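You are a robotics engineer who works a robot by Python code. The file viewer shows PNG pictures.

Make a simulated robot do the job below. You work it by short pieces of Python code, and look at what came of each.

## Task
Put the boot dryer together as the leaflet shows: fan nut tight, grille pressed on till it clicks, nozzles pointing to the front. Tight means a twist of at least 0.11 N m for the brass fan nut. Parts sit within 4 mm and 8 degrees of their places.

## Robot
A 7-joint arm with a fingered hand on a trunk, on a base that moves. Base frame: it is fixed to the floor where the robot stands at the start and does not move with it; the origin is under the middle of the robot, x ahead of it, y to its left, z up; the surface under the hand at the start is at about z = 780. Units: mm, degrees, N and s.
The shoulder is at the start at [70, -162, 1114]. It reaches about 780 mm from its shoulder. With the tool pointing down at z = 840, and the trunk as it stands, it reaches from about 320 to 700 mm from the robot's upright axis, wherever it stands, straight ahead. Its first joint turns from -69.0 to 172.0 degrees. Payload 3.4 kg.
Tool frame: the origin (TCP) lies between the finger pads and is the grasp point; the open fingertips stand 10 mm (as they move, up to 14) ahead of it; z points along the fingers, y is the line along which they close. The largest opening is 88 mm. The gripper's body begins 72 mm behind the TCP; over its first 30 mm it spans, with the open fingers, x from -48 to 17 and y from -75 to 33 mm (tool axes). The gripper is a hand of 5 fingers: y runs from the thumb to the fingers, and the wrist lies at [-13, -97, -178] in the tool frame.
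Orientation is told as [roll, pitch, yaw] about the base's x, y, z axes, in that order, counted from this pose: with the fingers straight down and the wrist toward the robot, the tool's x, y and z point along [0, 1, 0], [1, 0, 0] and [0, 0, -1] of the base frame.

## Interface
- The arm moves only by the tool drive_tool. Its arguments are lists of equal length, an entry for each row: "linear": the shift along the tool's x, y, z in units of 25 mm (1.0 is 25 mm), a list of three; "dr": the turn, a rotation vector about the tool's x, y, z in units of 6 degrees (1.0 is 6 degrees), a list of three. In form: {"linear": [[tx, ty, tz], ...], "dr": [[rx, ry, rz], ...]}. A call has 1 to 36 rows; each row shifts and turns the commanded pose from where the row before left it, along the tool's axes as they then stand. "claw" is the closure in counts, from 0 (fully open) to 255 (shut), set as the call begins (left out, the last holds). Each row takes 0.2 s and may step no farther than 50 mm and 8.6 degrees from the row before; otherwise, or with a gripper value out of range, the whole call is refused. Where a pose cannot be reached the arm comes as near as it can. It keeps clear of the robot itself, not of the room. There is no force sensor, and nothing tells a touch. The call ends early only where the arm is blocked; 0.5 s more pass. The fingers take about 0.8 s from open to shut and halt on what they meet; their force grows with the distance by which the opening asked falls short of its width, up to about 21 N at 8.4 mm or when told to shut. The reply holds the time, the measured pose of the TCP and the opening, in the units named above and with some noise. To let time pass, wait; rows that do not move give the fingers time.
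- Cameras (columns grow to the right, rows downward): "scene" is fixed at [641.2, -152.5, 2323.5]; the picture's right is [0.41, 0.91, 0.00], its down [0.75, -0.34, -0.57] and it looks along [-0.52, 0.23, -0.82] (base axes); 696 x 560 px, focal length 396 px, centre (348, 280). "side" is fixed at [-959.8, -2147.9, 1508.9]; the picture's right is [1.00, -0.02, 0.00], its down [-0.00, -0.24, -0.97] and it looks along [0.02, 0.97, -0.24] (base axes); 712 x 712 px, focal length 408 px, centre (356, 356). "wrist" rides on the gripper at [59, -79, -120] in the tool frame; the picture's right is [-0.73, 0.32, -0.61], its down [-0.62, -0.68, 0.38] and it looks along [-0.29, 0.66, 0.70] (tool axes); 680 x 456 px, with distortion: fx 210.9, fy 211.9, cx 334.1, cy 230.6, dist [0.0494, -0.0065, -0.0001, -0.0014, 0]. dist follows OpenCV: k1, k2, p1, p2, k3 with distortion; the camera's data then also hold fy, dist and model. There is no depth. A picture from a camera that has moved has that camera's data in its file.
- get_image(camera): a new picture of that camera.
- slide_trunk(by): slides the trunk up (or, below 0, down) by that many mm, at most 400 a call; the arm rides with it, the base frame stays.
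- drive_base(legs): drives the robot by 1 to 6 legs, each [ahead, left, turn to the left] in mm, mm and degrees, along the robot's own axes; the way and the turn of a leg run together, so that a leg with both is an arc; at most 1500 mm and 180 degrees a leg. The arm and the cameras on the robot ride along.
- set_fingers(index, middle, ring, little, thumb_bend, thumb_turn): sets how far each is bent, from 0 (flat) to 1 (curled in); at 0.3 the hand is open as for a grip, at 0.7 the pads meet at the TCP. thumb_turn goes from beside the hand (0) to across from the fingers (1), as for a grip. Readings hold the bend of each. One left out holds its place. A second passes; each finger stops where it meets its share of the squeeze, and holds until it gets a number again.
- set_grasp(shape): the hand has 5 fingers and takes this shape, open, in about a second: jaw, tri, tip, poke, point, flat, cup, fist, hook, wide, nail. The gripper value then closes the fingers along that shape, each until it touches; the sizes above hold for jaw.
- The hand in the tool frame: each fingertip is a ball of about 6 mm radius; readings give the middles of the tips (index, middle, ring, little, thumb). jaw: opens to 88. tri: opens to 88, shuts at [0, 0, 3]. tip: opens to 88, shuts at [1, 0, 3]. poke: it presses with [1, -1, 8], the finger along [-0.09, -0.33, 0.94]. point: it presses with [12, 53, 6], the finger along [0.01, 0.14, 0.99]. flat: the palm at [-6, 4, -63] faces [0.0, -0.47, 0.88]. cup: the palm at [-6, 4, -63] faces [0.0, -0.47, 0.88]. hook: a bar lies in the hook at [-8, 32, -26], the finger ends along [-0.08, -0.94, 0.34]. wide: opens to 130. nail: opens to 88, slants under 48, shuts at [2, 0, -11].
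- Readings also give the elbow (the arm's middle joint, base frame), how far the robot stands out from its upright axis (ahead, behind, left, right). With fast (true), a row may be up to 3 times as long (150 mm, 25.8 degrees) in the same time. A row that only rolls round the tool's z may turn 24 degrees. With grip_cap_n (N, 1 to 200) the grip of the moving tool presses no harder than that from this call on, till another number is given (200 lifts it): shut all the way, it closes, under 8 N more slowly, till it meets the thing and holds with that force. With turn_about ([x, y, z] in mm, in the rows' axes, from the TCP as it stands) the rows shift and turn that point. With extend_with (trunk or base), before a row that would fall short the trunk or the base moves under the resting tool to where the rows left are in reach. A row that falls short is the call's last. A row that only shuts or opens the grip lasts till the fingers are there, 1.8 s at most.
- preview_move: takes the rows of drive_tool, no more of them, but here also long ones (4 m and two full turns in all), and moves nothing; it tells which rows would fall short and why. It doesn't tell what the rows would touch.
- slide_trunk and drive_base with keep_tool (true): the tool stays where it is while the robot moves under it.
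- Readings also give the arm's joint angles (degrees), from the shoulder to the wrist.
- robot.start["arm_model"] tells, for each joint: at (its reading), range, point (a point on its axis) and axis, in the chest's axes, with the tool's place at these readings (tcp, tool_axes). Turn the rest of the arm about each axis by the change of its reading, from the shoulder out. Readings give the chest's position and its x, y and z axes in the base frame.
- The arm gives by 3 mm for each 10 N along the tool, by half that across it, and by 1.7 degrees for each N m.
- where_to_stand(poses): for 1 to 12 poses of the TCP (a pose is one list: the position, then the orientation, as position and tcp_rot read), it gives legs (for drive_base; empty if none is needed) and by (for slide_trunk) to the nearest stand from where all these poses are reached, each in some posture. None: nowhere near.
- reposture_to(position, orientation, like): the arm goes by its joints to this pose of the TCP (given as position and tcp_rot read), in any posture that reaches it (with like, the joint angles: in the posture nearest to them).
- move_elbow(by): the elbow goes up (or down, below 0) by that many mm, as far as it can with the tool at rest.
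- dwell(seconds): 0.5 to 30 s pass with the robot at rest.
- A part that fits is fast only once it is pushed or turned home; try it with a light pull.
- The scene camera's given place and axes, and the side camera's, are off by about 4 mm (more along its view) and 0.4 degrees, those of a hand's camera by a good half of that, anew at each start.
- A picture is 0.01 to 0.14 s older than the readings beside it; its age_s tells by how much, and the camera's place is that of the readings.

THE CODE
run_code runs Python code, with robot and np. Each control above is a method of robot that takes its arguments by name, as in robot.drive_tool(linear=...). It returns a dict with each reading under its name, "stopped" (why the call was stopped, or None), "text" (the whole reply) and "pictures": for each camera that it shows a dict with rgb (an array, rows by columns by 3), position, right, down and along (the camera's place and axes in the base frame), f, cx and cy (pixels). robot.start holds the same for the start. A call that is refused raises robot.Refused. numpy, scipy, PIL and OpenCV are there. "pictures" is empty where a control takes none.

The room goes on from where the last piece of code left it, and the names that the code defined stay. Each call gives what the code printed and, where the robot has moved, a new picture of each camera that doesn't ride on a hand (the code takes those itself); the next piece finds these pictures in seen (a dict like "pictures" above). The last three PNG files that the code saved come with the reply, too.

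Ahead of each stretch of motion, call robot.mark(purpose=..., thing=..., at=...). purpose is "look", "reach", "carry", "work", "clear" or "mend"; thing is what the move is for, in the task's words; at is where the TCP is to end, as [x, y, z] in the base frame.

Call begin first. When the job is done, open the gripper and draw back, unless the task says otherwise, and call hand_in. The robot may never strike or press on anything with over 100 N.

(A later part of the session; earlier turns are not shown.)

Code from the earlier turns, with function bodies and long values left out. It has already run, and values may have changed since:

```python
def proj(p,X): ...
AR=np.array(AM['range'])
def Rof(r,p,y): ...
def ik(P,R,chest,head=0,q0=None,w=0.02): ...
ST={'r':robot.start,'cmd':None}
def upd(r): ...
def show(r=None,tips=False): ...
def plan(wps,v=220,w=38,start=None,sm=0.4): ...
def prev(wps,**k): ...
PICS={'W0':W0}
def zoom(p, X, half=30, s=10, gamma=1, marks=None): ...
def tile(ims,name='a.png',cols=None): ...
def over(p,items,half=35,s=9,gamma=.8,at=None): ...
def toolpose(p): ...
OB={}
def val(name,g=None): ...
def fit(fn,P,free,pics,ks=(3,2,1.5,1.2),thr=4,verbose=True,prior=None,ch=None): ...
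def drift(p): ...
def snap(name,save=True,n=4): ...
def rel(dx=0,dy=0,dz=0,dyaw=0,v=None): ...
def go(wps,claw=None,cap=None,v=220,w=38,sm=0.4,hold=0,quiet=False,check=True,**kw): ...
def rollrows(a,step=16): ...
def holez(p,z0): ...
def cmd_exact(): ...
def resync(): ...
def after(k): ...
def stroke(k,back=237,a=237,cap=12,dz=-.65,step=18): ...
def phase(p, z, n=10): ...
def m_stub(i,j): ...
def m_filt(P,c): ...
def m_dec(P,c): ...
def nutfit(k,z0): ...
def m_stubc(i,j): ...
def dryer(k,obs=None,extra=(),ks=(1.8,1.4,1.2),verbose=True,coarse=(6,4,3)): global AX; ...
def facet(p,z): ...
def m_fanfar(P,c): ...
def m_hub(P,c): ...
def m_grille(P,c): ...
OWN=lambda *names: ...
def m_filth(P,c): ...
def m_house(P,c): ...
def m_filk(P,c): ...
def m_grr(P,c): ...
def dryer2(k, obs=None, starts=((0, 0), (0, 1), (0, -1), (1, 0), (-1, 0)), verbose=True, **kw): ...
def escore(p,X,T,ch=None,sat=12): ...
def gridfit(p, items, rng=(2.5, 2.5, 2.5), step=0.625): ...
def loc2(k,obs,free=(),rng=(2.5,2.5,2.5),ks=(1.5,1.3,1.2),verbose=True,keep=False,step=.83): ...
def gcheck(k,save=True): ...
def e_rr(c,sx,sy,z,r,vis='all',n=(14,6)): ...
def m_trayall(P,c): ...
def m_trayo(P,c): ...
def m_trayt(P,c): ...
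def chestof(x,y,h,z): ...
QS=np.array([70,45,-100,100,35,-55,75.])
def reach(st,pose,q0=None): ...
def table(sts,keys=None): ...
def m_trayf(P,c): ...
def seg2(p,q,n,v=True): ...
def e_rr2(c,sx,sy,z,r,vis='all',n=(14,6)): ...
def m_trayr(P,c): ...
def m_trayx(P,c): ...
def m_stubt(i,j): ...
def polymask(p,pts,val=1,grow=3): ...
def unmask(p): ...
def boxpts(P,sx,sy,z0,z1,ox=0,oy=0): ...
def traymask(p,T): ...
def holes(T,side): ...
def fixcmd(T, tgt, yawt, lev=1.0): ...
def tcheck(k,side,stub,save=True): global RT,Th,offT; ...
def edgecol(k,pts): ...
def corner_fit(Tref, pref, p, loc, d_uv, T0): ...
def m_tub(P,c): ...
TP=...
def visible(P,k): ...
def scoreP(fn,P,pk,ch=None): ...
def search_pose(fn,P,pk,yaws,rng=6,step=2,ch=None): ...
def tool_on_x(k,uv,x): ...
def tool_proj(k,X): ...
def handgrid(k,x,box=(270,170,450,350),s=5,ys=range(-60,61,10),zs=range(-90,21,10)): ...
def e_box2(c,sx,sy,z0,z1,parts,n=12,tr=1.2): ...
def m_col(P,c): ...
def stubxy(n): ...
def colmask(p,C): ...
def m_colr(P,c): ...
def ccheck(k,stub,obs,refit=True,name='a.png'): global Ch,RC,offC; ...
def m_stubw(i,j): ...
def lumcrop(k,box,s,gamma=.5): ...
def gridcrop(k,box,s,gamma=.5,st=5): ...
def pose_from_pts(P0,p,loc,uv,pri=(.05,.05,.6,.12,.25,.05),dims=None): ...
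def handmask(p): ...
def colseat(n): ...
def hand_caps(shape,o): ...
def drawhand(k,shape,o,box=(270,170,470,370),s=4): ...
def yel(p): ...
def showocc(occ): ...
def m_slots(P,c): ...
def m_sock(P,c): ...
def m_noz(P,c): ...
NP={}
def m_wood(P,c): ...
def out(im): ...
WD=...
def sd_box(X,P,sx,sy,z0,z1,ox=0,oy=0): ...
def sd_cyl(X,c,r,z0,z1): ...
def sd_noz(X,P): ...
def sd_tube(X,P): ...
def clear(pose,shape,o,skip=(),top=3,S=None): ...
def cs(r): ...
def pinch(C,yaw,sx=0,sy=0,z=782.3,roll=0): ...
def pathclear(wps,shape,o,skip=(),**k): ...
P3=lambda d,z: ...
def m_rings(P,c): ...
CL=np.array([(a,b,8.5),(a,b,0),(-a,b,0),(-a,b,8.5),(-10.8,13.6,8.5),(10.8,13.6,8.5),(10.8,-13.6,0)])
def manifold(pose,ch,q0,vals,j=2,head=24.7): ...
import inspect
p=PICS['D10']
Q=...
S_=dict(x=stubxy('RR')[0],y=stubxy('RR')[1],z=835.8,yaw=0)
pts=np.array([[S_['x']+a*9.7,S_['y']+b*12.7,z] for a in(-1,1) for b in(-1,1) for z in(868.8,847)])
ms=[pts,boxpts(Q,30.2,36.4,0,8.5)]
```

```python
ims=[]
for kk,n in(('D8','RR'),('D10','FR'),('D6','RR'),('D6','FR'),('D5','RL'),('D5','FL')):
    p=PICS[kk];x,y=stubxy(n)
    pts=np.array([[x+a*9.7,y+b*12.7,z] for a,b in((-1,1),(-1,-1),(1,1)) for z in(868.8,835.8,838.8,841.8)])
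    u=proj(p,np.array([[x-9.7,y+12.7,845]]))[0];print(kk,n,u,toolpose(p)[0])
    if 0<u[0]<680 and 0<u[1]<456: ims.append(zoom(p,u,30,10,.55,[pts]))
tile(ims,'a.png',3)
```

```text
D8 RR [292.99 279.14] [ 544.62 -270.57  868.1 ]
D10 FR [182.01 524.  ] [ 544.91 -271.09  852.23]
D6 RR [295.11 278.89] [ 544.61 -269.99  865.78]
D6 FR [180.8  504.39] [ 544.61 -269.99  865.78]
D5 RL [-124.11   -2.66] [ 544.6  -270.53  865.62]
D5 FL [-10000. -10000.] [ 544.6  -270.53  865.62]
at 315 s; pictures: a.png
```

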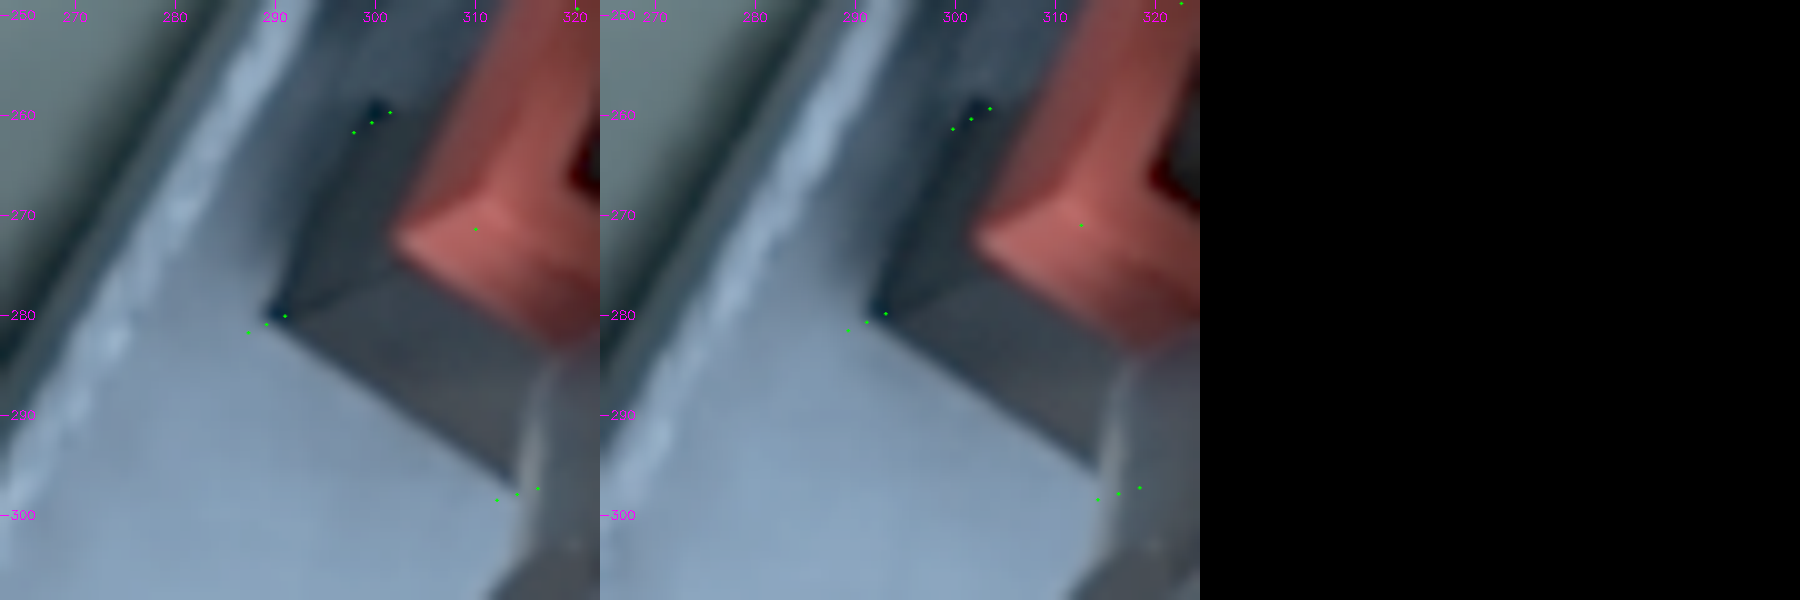

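```python
print(AR,QS)
P2={'cA':(415,43,782,-44),'cC':(351,365,785,92),'FRc':(440,-270,855,0),'FLc':(440,-60,855,0),
'W1':(363,267,848,86.5),'W2':(470,51,848,27),'W3a':(641,177,848,76),'W3b':(641,177,848,-14),'W4':(605,449,848,90),'K1a':(350,53,830,83.5),'K1b':(350,53,830,-6.5),'K2a':(650,449,830,90),'K2b':(650,449,830,0),
'FRt':(440,-270,915,0),'RRt':(544,-270,915,0),'FLt':(440,-60,915,0),'RLt':(544,-60,915,0),'RLt9':(544,-60,915,90),'RRk':(544,-270,975,0),'RLk':(544,-60,975,0),'RLk9':(544,-60,975,90),
'N1':(430,262,835,90),'N2':(430,318,835,90),'N3':(430,372,835,90),'N4':(430,427,835,90),'FRn':(426,-270,985,90),'RRn':(530,-270,1040,90),'FLn':(426,-60,985,90),'RLn':(530,-60,1040,90)}
def table2(sts,keys=None):
    print('     '+''.join(' | %-27s'%str(s) for s in sts))
    for k in (keys or P2):
        s='%-5s'%k
        for st in sts:
            q,e,m,pts=reach(st,P2[k]);s+=' | %s e%3.0f q2 %3.0f q4 %3.0f m%3.0f(%d)'%('X' if e>1 else ' ',e,q[1],q[3],m.min(),m.argmin()+1)
        print(s)
table2([(3,237,24.7,1220),(25,237,15,1220),(25,200,15,1220),(25,150,15,1220),(25,150,15,1290)])
```

```text
[[ -66.  170.]
 [ -23.  147.]
 [-147.  147.]
 [   2.  144.]
 [-164.  164.]
 [ -81.   81.]
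 [-172.  172.]] [  70.   45. -100.  100.   35.  -55.   75.]
      | (3, 237, 24.7, 1220)        | (25, 237, 15, 1220)         | (25, 200, 15, 1220)         | (25, 150, 15, 1220)         | (25, 150, 15, 1290)        
cA    |   e  0 q2  64 q4 122 m  1(6) | X e  2 q2  49 q4 121 m  1(6) | X e  7 q2  41 q4 120 m  1(6) | X e 10 q2  30 q4 118 m  1(6) |   e  0 q2  28 q4 104 m  1(6)
cC    |   e  0 q2  37 q4 109 m 23(3) |   e  0 q2  25 q4 107 m 21(3) |   e  0 q2  18 q4 102 m 23(3) |   e  0 q2   9 q4  94 m 23(3) |   e  0 q2   4 q4  79 m 18(3)
FRc   |   e  0 q2 105 q4  74 m 23(3) |   e  0 q2 100 q4  80 m 45(3) |   e  0 q2 101 q4  90 m 45(3) |   e  0 q2 103 q4 101 m 35(3) |   e  0 q2  91 q4  90 m 22(7)
FLc   |   e  0 q2 106 q4 119 m 25(4) |   e  0 q2  96 q4 122 m 22(4) |   e  0 q2  92 q4 126 m 18(4) |   e  0 q2  84 q4 131 m 13(4) |   e  0 q2  75 q4 119 m 25(4)
W1    |   e  0 q2  60 q4 127 m 17(4) |   e  0 q2  47 q4 126 m 18(4) |   e  0 q2  40 q4 123 m 21(4) |   e  0 q2  32 q4 118 m 26(4) |   e  0 q2  28 q4 107 m 25(3)
W2    |   e  0 q2  92 q4 118 m 26(4) |   e  0 q2  82 q4 120 m 24(4) |   e  0 q2  77 q4 122 m 22(4) |   e  0 q2  69 q4 124 m 20(4) |   e  0 q2  62 q4 112 m 32(4)
W3a   |   e  0 q2  48 q4  54 m 22(6) |   e  0 q2  38 q4  54 m 22(6) |   e  0 q2  34 q4  55 m 24(6) |   e  0 q2  28 q4  52 m 26(6) |   e  0 q2  17 q4  29 m 27(4)
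W3b   |   e  0 q2  52 q4  85 m 19(6) |   e  0 q2  40 q4  84 m 16(6) |   e  0 q2  35 q4  81 m 13(6) |   e  0 q2  27 q4  75 m 11(6) |   e  0 q2  21 q4  62 m 20(6)
W4    |   e  0 q2   7 q4  21 m 19(4) | X e  5 q2  -7 q4  12 m 10(4) | X e 18 q2 -11 q4  12 m 10(4) | X e 38 q2 -15 q4  12 m  8(2) | X e 59 q2 -15 q4  12 m  8(2)
K1a   |   e  0 q2 102 q4 118 m  1(3) |   e  0 q2  88 q4 120 m 24(4) |   e  0 q2  84 q4 124 m 20(4) |   e  0 q2  69 q4 127 m  1(3) |   e  0 q2  63 q4 114 m 15(3)
K1b   |   e  0 q2  85 q4 140 m  4(4) |   e  0 q2  77 q4 141 m  3(4) |   e  0 q2  51 q4 142 m  1(6) |   e  0 q2   9 q4 141 m  1(6) |   e  0 q2  47 q4 127 m  1(6)
K2a   | X e 32 q2   4 q4  12 m 10(4) | X e 38 q2  -6 q4  12 m 10(4) | X e 51 q2  -9 q4  12 m 10(4) | X e 70 q2 -13 q4  12 m 10(4) | X e 93 q2 -13 q4  12 m 10(4)
K2b   |   e  0 q2   1 q4  28 m 24(2) | X e  5 q2 -17 q4  12 m  6(2) | X e 23 q2 -19 q4  12 m  4(2) | X e 49 q2 -22 q4  12 m  1(2) | X e 74 q2 -20 q4  12 m  3(2)
FRt   |   e  0 q2 112 q4  81 m 35(2) |   e  0 q2 116 q4  87 m 26(3) |   e  0 q2 114 q4  97 m 32(3) |   e  0 q2 110 q4 108 m 36(4) |   e  0 q2 102 q4 100 m 29(3)
RRt   |   e  0 q2 109 q4  58 m 10(3) |   e  0 q2  92 q4  66 m 39(3) |   e  0 q2  94 q4  77 m 39(3) |   e  0 q2  95 q4  89 m 47(3) |   e  0 q2  87 q4  80 m 41(3)
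FLt   |   e  0 q2 114 q4 126 m 18(4) |   e  0 q2 104 q4 129 m 15(4) |   e  0 q2  99 q4 134 m 10(4) |   e  0 q2  91 q4 138 m  6(4) |   e  0 q2  83 q4 129 m 15(4)
RLt   |   e  0 q2  99 q4 106 m 38(4) |   e  0 q2  89 q4 109 m 35(4) |   e  0 q2  86 q4 113 m 31(4) |   e  0 q2  80 q4 117 m 27(4) |   e  0 q2  74 q4 109 m 35(6)
RLt9  |   e  0 q2  83 q4  61 m  8(6) |   e  0 q2  72 q4  66 m  4(6) |   e  0 q2  72 q4  73 m  9(6) |   e  0 q2  70 q4  80 m 14(6) |   e  0 q2  63 q4  72 m 15(6)
RRk   |   e  0 q2 107 q4  64 m 33(3) |   e  0 q2  97 q4  71 m 41(6) |   e  0 q2  99 q4  81 m 42(6) |   e  0 q2  99 q4  93 m 43(6) |   e  0 q2  94 q4  88 m 46(3)
RLk   |   e  0 q2 104 q4 110 m 34(4) |   e  0 q2  93 q4 113 m 31(4) |   e  0 q2  89 q4 117 m 27(4) |   e  0 q2  83 q4 121 m 21(6) |   e  0 q2  79 q4 116 m 28(4)
RLk9  |   e  0 q2  87 q4  66 m  3(6) |   e  0 q2  77 q4  70 m  1(6) |   e  0 q2  76 q4  77 m  5(6) |   e  0 q2  73 q4  85 m  9(6) |   e  0 q2  69 q4  79 m 14(6)
N1    |   e  0 q2  62 q4 110 m 34(4) |   e  0 q2  49 q4 109 m 32(3) |   e  0 q2  30 q4 107 m  4(3) |   e  0 q2  22 q4 103 m  7(3) |   e  0 q2  20 q4  91 m 10(3)
N2    |   e  0 q2  40 q4 107 m  3(3) |   e  0 q2  27 q4 106 m  5(3) |   e  0 q2  21 q4 102 m  7(3) |   e  0 q2  12 q4  96 m  7(3) |   e  0 q2  10 q4  83 m  8(3)
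N3    |   e  0 q2  31 q4 102 m  6(3) |   e  0 q2  18 q4 100 m  7(3) |   e  0 q2  22 q4  95 m 31(3) |   e  0 q2  15 q4  86 m 38(2) |   e  0 q2  12 q4  74 m 35(2)
N4    |   e  0 q2  21 q4  95 m  7(3) |   e  0 q2  20 q4  92 m 37(3) |   e  0 q2  15 q4  86 m 38(2) |   e  0 q2   6 q4  74 m 29(2) |   e  0 q2   2 q4  60 m 25(2)
FRn   | X e 32 q2 106 q4  53 m  1(5) | X e 23 q2 104 q4  56 m  1(6) | X e  8 q2 105 q4  61 m  1(6) |   e  0 q2 100 q4  74 m  1(6) |   e  0 q2  94 q4  69 m  5(6)
RRn   | X e 64 q2 105 q4  43 m  1(6) | X e 55 q2 109 q4  46 m  1(6) | X e 40 q2 110 q4  50 m  1(6) | X e 21 q2 112 q4  56 m  1(6) | X e 16 q2  75 q4  49 m  1(6)
FLn   |   e  0 q2 113 q4  99 m  1(6) |   e  0 q2 101 q4 103 m  9(6) |   e  0 q2  99 q4 109 m 15(6) |   e  0 q2  95 q4 116 m 22(6) |   e  0 q2  90 q4 111 m 33(4)
RLn   |   e  0 q2  97 q4  73 m  1(6) |   e  0 q2  81 q4  77 m  1(6) |   e  0 q2  81 q4  84 m  1(6) |   e  0 q2  78 q4  91 m  4(6) |   e  0 q2  76 q4  89 m 12(6)
at 315 s; pictures: none, as the robot has not moved
```

```python
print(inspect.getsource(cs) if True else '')
cC=val('cC')
for o in (88,70,56,39):
    S=hand_caps('nail',o);print(o,S.shape,'lowest',S[(S[:,2]+S[:,3]).argmax()], 'thumb', S[S[:,1]<0][(S[S[:,1]<0][:,2]).argmax()])
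def tippose(x,ythumb,ztip,roll,yaw,tip):
    R=Rof(roll,0,yaw);return np.r_[np.array([x,ythumb,ztip])-R@np.array(tip),roll,0,yaw]
for roll in(-10,-15,-20,-25,-30):
    for x in(357,353):
        a=tippose(x,309.5,795.0,roll,92,[0,-50,1]);b=a+[0,34,0,0,0,0]
        print(roll,x,a.round(1),cs(clear(a,'nail',88)),'||',cs(clear(b,'nail',88)))
for roll in(-10,-15,-20,-25,-30):
    for sx in(0,3,6):
        for y in(355,365):
            a=pinch({'x':357,'y':y},92,sx,0,782.3,roll);print(roll,sx,y,a.round(1),cs(clear(a,'nail',39)))
```

```text
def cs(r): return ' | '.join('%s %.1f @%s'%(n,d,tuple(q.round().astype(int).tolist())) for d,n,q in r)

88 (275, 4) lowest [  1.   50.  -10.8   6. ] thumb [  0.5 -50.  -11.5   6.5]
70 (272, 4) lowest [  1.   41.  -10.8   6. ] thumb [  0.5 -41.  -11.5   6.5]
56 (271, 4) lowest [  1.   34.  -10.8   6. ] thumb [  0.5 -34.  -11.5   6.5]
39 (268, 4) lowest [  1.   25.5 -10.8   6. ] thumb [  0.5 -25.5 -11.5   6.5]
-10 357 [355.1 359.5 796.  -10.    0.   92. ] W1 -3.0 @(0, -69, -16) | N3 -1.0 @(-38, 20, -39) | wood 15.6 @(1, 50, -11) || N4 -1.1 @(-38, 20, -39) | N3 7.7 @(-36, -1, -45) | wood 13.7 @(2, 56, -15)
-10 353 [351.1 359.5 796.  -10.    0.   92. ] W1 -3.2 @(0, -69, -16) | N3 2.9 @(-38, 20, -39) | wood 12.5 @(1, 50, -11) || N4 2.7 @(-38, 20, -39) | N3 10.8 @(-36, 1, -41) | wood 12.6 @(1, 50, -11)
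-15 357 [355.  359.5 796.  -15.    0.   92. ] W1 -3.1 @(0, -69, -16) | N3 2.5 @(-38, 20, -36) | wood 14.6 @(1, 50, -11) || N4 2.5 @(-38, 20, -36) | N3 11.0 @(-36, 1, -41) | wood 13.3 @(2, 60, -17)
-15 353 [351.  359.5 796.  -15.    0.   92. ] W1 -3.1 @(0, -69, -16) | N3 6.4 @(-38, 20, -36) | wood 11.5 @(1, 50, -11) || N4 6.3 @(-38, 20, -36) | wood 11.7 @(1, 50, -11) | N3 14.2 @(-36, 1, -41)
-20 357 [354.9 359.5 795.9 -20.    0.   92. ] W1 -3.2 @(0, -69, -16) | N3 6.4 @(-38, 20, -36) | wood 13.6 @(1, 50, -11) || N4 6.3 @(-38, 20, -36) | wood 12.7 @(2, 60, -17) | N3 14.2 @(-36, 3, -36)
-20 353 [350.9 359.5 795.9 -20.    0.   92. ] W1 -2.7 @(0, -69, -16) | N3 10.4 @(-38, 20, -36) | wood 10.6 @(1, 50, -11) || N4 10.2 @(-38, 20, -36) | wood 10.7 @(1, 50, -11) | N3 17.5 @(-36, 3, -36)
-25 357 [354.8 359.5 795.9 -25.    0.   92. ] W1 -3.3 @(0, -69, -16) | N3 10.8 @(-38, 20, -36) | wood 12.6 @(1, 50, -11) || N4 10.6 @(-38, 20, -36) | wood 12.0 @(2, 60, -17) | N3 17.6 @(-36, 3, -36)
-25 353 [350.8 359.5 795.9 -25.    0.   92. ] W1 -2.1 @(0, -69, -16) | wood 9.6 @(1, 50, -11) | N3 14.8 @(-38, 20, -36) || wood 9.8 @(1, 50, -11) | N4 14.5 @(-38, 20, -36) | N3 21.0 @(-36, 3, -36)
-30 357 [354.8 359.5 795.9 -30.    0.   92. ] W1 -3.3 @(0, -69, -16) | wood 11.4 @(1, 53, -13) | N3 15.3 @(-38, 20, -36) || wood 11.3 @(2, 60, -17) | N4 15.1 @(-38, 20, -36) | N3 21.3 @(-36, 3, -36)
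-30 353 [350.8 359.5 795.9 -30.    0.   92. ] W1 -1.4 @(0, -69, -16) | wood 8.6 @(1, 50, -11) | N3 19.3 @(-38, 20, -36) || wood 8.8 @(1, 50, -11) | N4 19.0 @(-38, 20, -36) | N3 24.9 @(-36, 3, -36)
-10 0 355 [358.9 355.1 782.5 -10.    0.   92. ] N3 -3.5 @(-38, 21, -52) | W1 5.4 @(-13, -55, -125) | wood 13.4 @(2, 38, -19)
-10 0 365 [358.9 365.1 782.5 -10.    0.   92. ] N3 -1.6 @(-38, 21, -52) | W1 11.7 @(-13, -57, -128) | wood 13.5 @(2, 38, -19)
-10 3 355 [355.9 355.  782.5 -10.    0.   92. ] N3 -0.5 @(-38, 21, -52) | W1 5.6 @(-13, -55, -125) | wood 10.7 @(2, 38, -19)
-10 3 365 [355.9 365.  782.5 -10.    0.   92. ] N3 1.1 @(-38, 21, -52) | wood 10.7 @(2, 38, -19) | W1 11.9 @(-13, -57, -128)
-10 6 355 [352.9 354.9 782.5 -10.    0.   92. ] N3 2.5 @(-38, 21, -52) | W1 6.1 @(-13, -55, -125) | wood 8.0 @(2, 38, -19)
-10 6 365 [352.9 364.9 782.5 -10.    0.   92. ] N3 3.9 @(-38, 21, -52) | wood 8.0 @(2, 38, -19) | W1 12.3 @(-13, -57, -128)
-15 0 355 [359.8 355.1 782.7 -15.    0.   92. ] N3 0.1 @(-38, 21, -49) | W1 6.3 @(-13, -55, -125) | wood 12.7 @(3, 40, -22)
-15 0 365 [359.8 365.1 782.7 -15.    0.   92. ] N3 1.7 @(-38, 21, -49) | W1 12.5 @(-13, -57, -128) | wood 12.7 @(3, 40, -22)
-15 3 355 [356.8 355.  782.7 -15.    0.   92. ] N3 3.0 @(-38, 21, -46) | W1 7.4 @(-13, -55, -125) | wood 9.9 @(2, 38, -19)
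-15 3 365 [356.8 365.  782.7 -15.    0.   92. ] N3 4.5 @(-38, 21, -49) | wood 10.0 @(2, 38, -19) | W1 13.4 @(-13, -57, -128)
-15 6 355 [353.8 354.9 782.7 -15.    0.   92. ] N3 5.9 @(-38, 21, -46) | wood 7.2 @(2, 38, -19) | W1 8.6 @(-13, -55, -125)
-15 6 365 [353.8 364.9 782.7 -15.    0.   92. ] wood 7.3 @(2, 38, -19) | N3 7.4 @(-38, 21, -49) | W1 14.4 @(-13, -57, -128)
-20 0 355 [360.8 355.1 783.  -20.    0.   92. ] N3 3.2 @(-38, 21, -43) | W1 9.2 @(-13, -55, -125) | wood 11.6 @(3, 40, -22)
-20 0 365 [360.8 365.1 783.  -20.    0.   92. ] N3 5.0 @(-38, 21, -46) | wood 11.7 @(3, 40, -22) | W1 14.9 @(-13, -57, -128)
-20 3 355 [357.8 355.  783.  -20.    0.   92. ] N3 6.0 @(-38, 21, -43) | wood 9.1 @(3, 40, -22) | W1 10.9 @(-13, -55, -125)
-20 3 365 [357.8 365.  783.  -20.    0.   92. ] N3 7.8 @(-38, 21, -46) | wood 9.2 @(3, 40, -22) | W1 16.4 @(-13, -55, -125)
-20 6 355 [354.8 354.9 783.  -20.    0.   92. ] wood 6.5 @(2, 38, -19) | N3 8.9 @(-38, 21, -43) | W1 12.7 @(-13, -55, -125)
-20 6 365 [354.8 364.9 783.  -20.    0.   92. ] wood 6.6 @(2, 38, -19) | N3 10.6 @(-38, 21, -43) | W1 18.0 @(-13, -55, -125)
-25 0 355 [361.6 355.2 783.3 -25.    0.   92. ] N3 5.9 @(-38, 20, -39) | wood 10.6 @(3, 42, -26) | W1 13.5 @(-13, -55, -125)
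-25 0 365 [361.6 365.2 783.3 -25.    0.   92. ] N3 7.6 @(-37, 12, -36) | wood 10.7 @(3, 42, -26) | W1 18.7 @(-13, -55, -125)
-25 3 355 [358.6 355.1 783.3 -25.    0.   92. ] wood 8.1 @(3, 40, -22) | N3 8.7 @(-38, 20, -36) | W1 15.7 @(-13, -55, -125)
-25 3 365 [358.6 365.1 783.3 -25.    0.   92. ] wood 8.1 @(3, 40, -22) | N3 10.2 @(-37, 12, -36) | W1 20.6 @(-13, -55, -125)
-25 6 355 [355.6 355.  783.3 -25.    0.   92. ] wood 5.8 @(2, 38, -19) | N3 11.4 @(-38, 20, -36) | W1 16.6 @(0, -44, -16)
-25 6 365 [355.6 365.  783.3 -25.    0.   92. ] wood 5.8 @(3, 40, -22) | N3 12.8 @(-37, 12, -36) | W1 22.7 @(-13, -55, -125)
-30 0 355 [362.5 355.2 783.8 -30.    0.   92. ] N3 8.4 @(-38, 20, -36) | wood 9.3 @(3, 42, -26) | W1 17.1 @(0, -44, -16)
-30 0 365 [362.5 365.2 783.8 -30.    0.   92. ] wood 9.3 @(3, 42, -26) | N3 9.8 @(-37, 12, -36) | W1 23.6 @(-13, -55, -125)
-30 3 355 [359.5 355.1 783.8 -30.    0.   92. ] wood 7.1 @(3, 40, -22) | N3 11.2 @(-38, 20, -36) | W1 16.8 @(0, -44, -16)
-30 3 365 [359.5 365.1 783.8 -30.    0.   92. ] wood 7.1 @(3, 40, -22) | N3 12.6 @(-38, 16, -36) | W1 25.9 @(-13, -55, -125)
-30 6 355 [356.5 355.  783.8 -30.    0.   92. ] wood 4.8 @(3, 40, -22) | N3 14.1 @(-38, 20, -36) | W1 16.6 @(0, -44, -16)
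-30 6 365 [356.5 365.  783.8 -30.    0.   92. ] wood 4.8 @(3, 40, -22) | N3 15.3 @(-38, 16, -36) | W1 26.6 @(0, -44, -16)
at 315 s; pictures: none, as the robot has not moved
```

```python
A0=tippose(356,309.0,795.5,-25,90,[0,-50,1]);print(A0,cs(clear(A0,'tip',88)))
H0=A0+[0,2,42,0,0,0];print(cs(clear(H0,'tip',88)))
wps=[rel(0,0,45,0,120),(520,-225,945,0,0,5),(440,50,950,-8,0,45),(362,345,925,-25,0,88),tuple(H0)]
pathclear(wps,'nail',40);pathclear(wps[2:],'tip',88) if False else None
print(prev(wps))
S=plan(wps,v=220,w=38,sm=.4);print(len(S))
for q in S[::2]: print(q.round(),cs(clear(q,'tip',88,top=2)))
```

```text
[355.58 359.   796.41 -25.     0.    90.  ] N3 9.5 @(-38, 20, -36) | wood 10.5 @(5, 54, -11) | W1 16.8 @(0, -49, -14)
W1 18.8 @(0, -49, -14) | N2 28.9 @(0, -50, 2) | N4 30.3 @(1, 50, 3)
  stubs 0.0 hand@[ -8.   6. -24.] pose [ 547. -273.  851.    0.    0.   -1.]
  W1 20.5 hand@[  0. -45. -16.] pose [356. 359. 849. -25.   0.  90.]
  grille 40.3 hand@[  0. -26. -12.] pose [ 502. -162.  946.   -2.    0.   14.]
  W2 74.9 hand@[  1.  26. -11.] pose [443.  40. 949.  -8.   0.  43.]
22 rows: would fall short: row 14, 15, 16, 17 (row 14: joint 4 at its end (1 is at the shoulder); short by 34.0 mm and 5.0 degrees; another posture of the arm reaches the last pose; with extend_with the robot looks for a place from which the rows are in reach)
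fingertips at the last pose, as now bent (base frame): [[350.0, 390.0, 847.0], [345.0, 361.0, 879.0], [354.0, 358.0, 890.0], [361.0, 358.0, 900.0], [349.0, 337.0, 848.0]]
would fall short: row 14, 15, 16, 17 (row 14: joint 4 at its end (1 is at the shoulder); short by 34.0 mm and 5.0 degrees; another posture of the arm reaches the last pose; with extend_with the robot looks for a place from which the rows are in reach)
fingertips at the last pose, as now bent (base frame): [[350.0, 390.0, 847.0], [345.0, 361.0, 879.0], [354.0, 358.0, 890.0], [361.0, 358.0, 900.0], [349.0, 337.0, 848.0]]
23
[ 547. -273.  849.    0.    0.   -1.] trays -9.0 @(0, -50, 2) | stubs -2.0 @(-8, 6, -24)
[ 547. -273.  872.    0.    0.   -1.] trays 13.9 @(0, -50, 2) | stubs 20.9 @(-8, 6, -24)
[ 532. -245.  923.   -0.    0.    2.] grille 36.4 @(0, -50, 2) | stubs 54.0 @(1, 50, 3)
[ 505. -175.  946.   -1.    0.   12.] grille 37.2 @(0, -50, 2) | stubs 97.0 @(0, -50, 2)
[482. -94. 947.  -4.   0.  24.] grille 50.0 @(0, -50, 2) | stubs 69.5 @(1, 50, 3)
[459. -14. 949.  -6.   0.  36.] W2 67.9 @(1, 50, 3) | stubs 72.2 @(0, -50, 2)
[436.  67. 948.  -9.   0.  47.] W2 70.0 @(1, 50, 3) | K1 90.3 @(0, -50, 2)
[414. 147. 942. -14.   0.  59.] K1 88.4 @(0, -50, 2) | W2 94.7 @(0, -50, 2)
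[393. 228. 935. -18.   0.  71.] W1 57.8 @(1, 50, 3) | N1 78.6 @(1, 50, 3)
[372. 309. 928. -23.   0.  83.] W1 40.4 @(0, -50, 2) | N3 73.9 @(1, 50, 3)
[359. 353. 880. -25.   0.  89.] W1 16.9 @(0, -50, -2) | N2 41.4 @(0, -50, 2)
[356. 361. 838. -25.   0.  90.] W1 18.8 @(0, -49, -14) | N2 28.9 @(0, -50, 2)
at 315 s; pictures: scene, side
```

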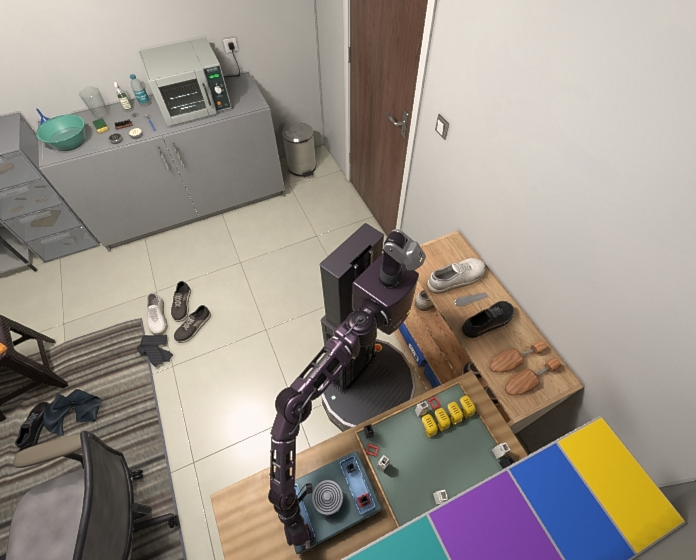

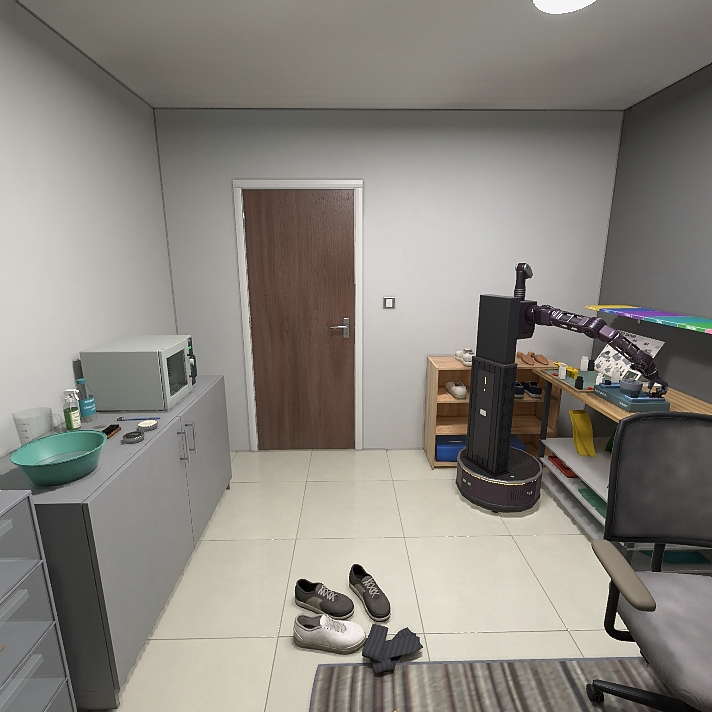

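```python
def rch(pose,z=1290,q0=None,st=(3,237,24.7)):
    q,e,pts=ik(pose[:3],Rof(*pose[3:6]),chestof(*st,z),st[2],QS if q0 is None else q0);m=np.minimum(q-AR[:,0],AR[:,1]-q)
    return 'e%.0f q %s m%.0f(%d) elbow %s'%(e,q.round(),m.min(),m.argmin()+1,pts[3].round())
for z in(1270,1290):
    for ps in([356,359,783,-25,0,90],[358,355,920,-25,0,90],[440,-270,855,-25,0,0],[415,43,782,0,0,-44],[440,-60,852,0,0,0]): print(z,ps,rch(ps,z))
robot.mark(purpose='clear',thing='red collar',at=[547,-273,935])
r=upd(robot.slide_trunk(by=85));ST['cmd'][2]+=85;show()
wps=[(500,-130,945,0,0,20),(470,80,945,-5,0,55),(372,335,925,-22,0,88),(357,360,880,-25,0,90),tuple(H0)]
print(prev(wps));pathclear(wps,'tip',88)
```

```text
1270 [356, 359, 783, -25, 0, 90] e0 q [  54.   34. -119.  107.  -14.  -49.   55.] m28(3) elbow [ 388.   69. 1100.]
1270 [358, 355, 920, -25, 0, 90] e0 q [  71.   42. -117.  134.    5.  -61.   46.] m10(4) elbow [ 421.   47. 1179.]
1270 [440, -270, 855, -25, 0, 0] e0 q [  67.   98. -137.   85.  -25.  -25.  120.] m10(3) elbow [ 237. -172. 1259.]
1270 [415, 43, 782, 0, 0, -44] e0 q [  39.   65. -102.  111.   14.  -80.  149.] m1(6) elbow [ 331.  -84. 1146.]
1270 [440, -60, 852, 0, 0, 0] e0 q [  61.   95. -124.  111.  -14.  -32.  121.] m23(3) elbow [ 253. -166. 1258.]
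1290 [356, 359, 783, -25, 0, 90] e0 q [  51.   33. -119.  103.  -16.  -47.   57.] m28(3) elbow [ 381.   73. 1109.]
1290 [358, 355, 920, -25, 0, 90] e0 q [  69.   41. -118.  130.    2.  -59.   47.] m14(4) elbow [ 417.   49. 1187.]
1290 [440, -270, 855, -25, 0, 0] e0 q [  49.   91. -126.   81.  -31.  -28.  134.] m21(3) elbow [ 263. -161. 1268.]
1290 [415, 43, 782, 0, 0, -44] e0 q [  37.   62. -101.  107.   13.  -78.  149.] m3(6) elbow [ 330.  -77. 1153.]
1290 [440, -60, 852, 0, 0, 0] e0 q [  53.   91. -120.  107.  -20.  -33.  130.] m27(3) elbow [ 269. -158. 1267.]
t 316.3 pos [543.9, -270.7, 937.0] rot [-0.2, 0.3, -1.2] open 39.8 stop None q [98.4, 94.0, -145.4, 53.6, 159.6, -23.9, -55.8] chest [5.0, 236.4, 1283.8]
  cmd [ 547.16 -273.09  934.49    0.      0.     -1.05] meas-cmd [-3.26  2.39  2.51 -0.2   0.3  -0.15]
19 rows: every row is in reach
fingertips at the last pose, as now bent (base frame): [[350.0, 390.0, 847.0], [345.0, 361.0, 879.0], [354.0, 358.0, 889.0], [360.0, 357.0, 899.0], [349.0, 337.0, 848.0]]
every row is in reach
fingertips at the last pose, as now bent (base frame): [[350.0, 390.0, 847.0], [345.0, 361.0, 879.0], [354.0, 358.0, 889.0], [360.0, 357.0, 899.0], [349.0, 337.0, 848.0]]
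  W1 14.7 hand@[  0. -50.   2.] pose [363. 348. 890. -24.   0.  89.]
  grille 28.3 hand@[  0. -50.   2.] pose [ 512. -164.  942.   -0.    0.   15.]
  W2 59.0 hand@[  0. -50.   2.] pose [461. 103. 943.  -7.   0.  58.]
  stubs 67.2 hand@[  0. -50.   2.] pose [487. -38. 945.  -2.   0.  35.]
at 316 s; pictures: scene, side
```

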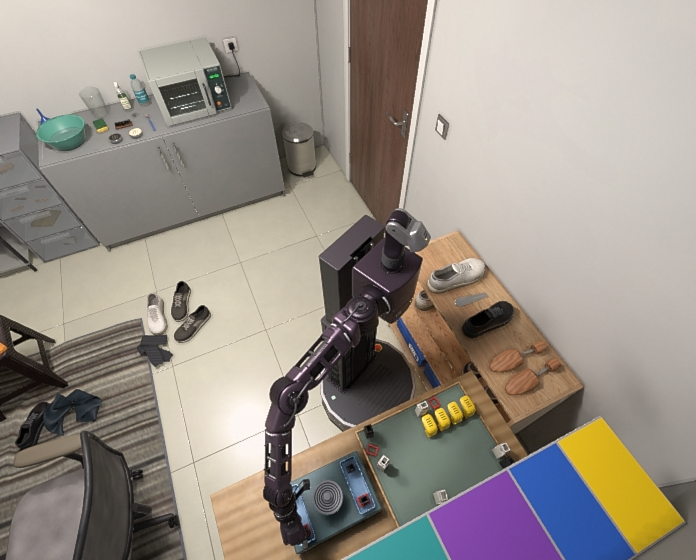

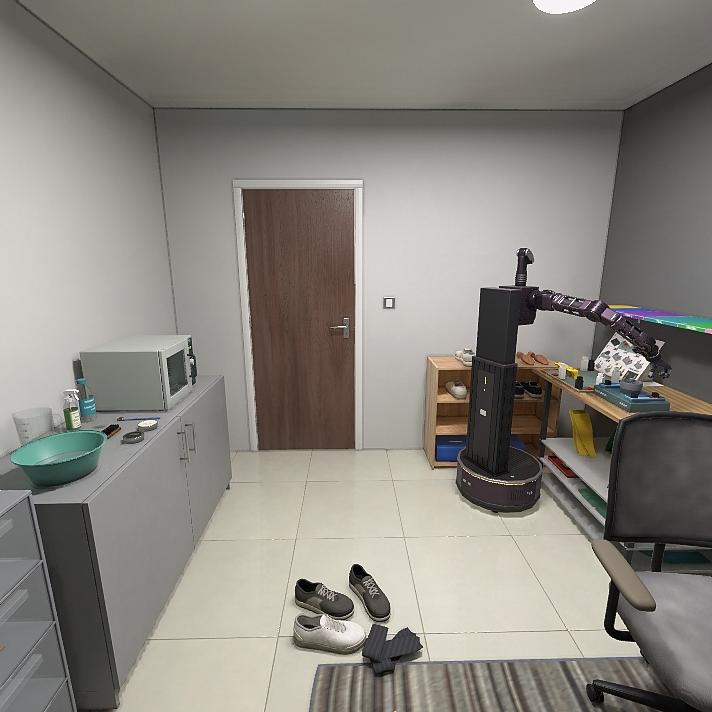

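```python
robot.mark(purpose='reach',thing='red collar',at=[356,359,796])
H0=A0+[0,4,45,0,0,0]
wps=[(500,-130,948,0,0,20),(470,80,948,-5,0,55),(372,345,930,-23,0,88),(357,366,885,-25,0,90,150),(*H0,120)]
go(wps,claw=0,cap=5);show(tips=True)
k='E1';p=snap(k)
```

```text
t 321.5 pos [355.4, 365.2, 842.5] rot [-24.8, 0.0, 89.9] open 80.8 stop None q [47.6, 39.8, -103.6, 117.2, -3.8, -53.1, 36.9] chest [4.2, 238.3, 1282.5]
  cmd [355.58 363.   841.41 -25.     0.    90.  ] meas-cmd [-0.18  2.2   1.09  0.2   0.   -0.1 ]
t 321.5 pos [355.4, 365.2, 842.5] rot [-24.8, 0.0, 89.9] open 80.8 stop None q [47.6, 39.8, -103.6, 117.2, -3.8, -53.1, 36.9] chest [4.2, 238.3, 1282.5]
  cmd [355.58 363.   841.41 -25.     0.    90.  ] meas-cmd [-0.18  2.2   1.09  0.2   0.   -0.1 ]
  tips [[1.1, 47.7, 1.5], [-8.3, -3.4, -40.1], [-21.5, -6.2, -45.9], [-30.6, -7.2, -51.9], [-0.4, -49.5, 0.4]] bend [0.31, 0.93, 0.95, 0.96, 0.34, 0.97]
at 322 s; pictures: scene, side, w.png
```

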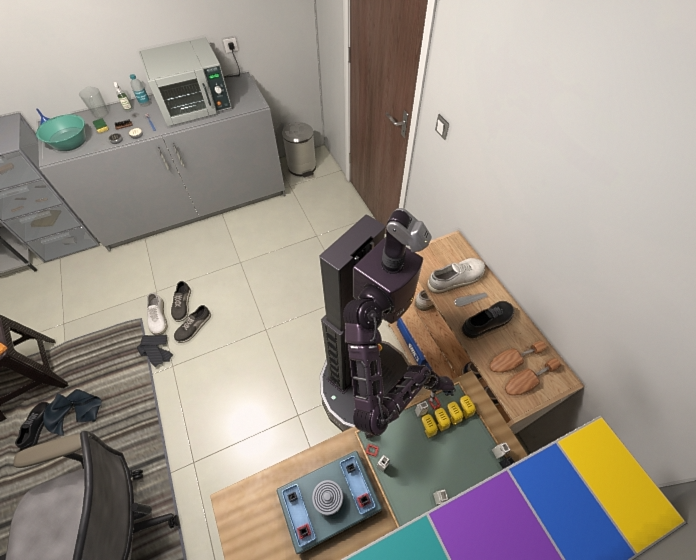

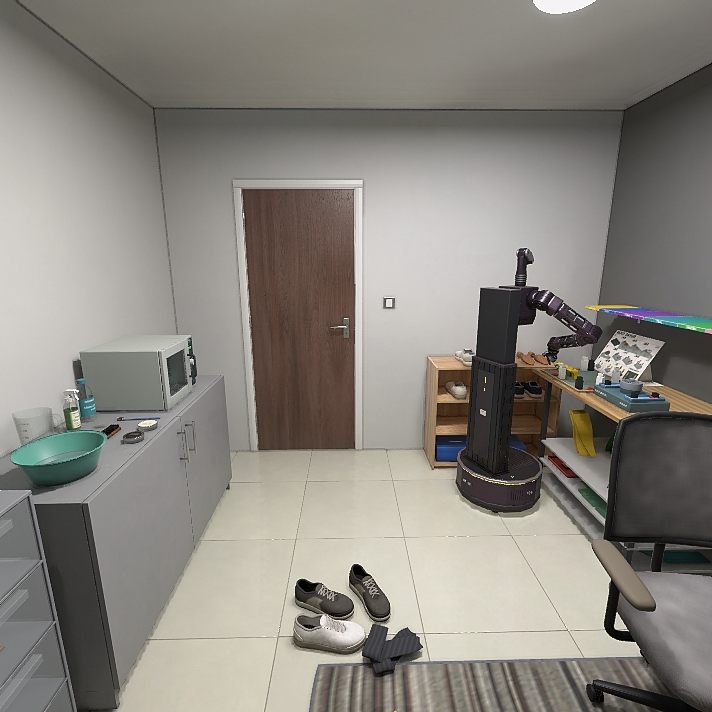

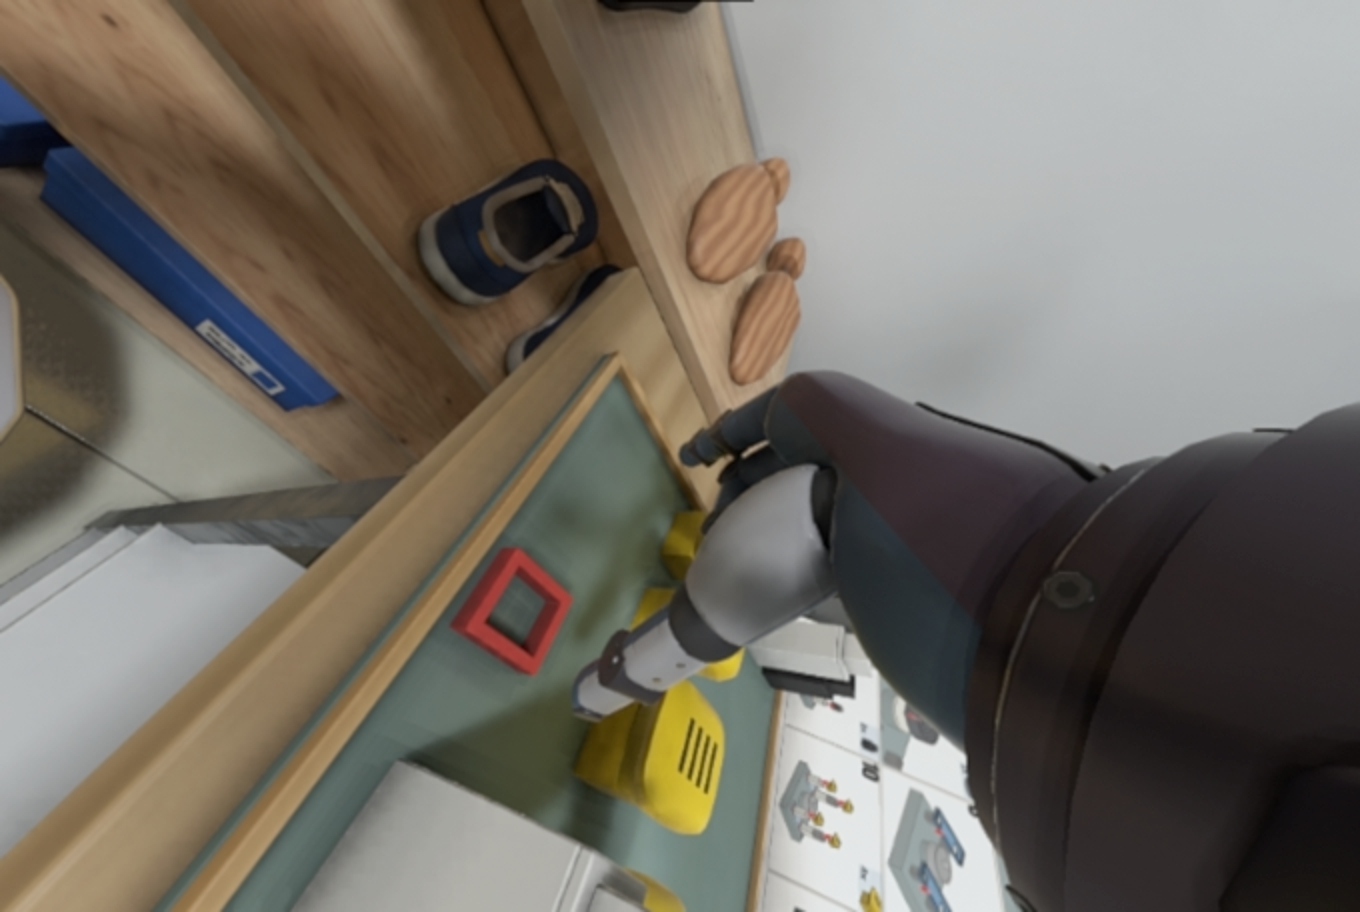

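```python
loc2(k,['cC'])
C=fit(m_colr,val('cC'),'x y yaw',[p],ch='red')
tile([over(p,[(m_colr,C)],50,8),over(p,[(m_tub,TP['W1'])],100,4,at=np.array([363,280,830.]))],'a.png')
tile([zoom(p,[330,375],60,10,.8,[]),zoom(p,[400,330],40,15,.8,[])],'b.png')
```

```text
E1 c-HE [-0.08 -0.25 -0.11  0.    0.    0.  ] sd [0.17 0.18 0.52]
res cC/E1:51:0.10
grid [-0.84 -0.01  0.82] tool [354.73 363.99 842.91] [-24.85  -0.04  89.86] drift [-0.85  0.99  1.5   0.15 -0.04 -0.14]
x=357.03(0.03) y=333.48(0.03) yaw=92.46(0.14) | n 94 res 0.13
at 322 s; pictures: a.png
```

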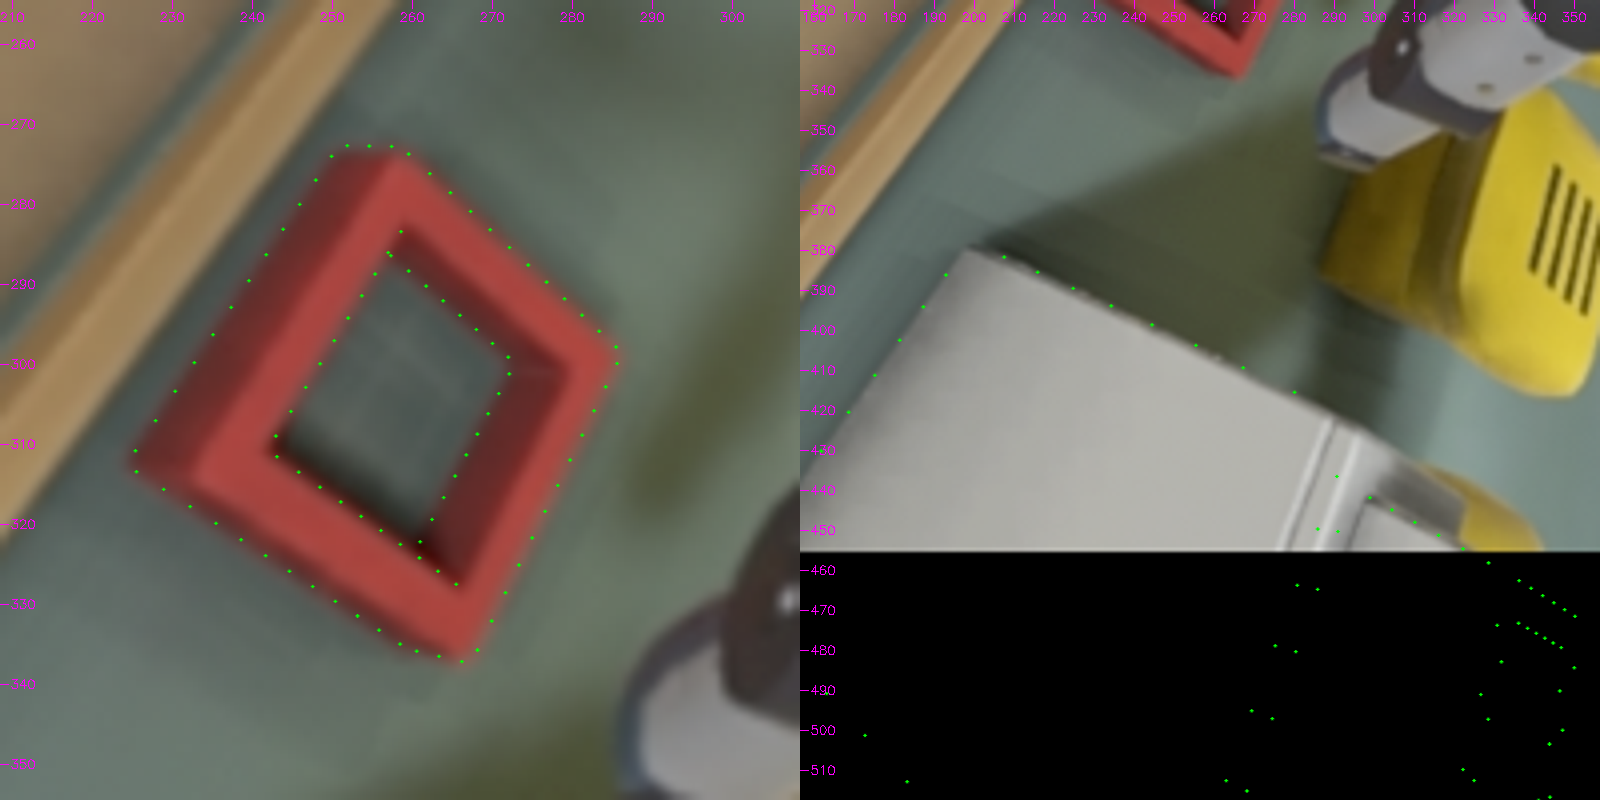

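```python
dr=drift(p)
A1=tippose(356.5,309.5,796.0,-25,90,[-.4,-49.5,.4]);A1[:3]-=dr[:3]
go([(*A1,90)]);show(tips=True)
k='E2';p=snap(k);loc2(k,['cC'])
def tipsw(p):
    t,R=toolpose(p);r=p['r'];return np.array(r['fingertips'] if 'fingertips' in r else r['tips'])@R.T+t
print(ST['r'].keys())
```

```text
t 325.3 pos [355.3, 359.9, 795.9] rot [-24.8, 0.1, 90.0] open 80.8 stop None q [41.9, 37.8, -102.6, 107.5, -9.8, -46.4, 39.2] chest [4.1, 238.4, 1282.5]
  cmd [356.82 358.01 794.69 -25.     0.    90.  ] meas-cmd [-1.52  1.89  1.21  0.2   0.1   0.  ]
t 325.3 pos [355.3, 359.9, 795.9] rot [-24.8, 0.1, 90.0] open 80.8 stop None q [41.9, 37.8, -102.6, 107.5, -9.8, -46.4, 39.2] chest [4.1, 238.4, 1282.5]
  cmd [356.82 358.01 794.69 -25.     0.    90.  ] meas-cmd [-1.52  1.89  1.21  0.2   0.1   0.  ]
  tips [[1.1, 47.7, 1.5], [-8.3, -3.4, -40.1], [-21.5, -6.2, -45.9], [-30.6, -7.2, -51.9], [-0.4, -49.5, 0.4]] bend [0.31, 0.93, 0.95, 0.96, 0.34, 0.97]

E2 c-HE [-0.3   0.25  0.14 -0.    0.   -0.  ] sd [0.23 0.27 0.51]
res cC/E2:32:0.26
grid [ 0.82  0.82 -1.67] tool [355.89 360.07 796.29] [-24.8   -0.    89.91] drift [-0.93  2.06  1.6   0.2  -0.   -0.09]
dict_keys(['stopped', 'text', 'time', 'position', 'tcp_rot', 'opening', 'shape', 'bend', 'fingertips', 'joint angles', 'elbow', "joints allow a turn about the tool's z of", 'trunk travel left (down, up)', 'robot x, y, heading', 'stands out', 'chest position', 'chest axes', 'pictures'])
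at 326 s; pictures: scene, side, w.png
```

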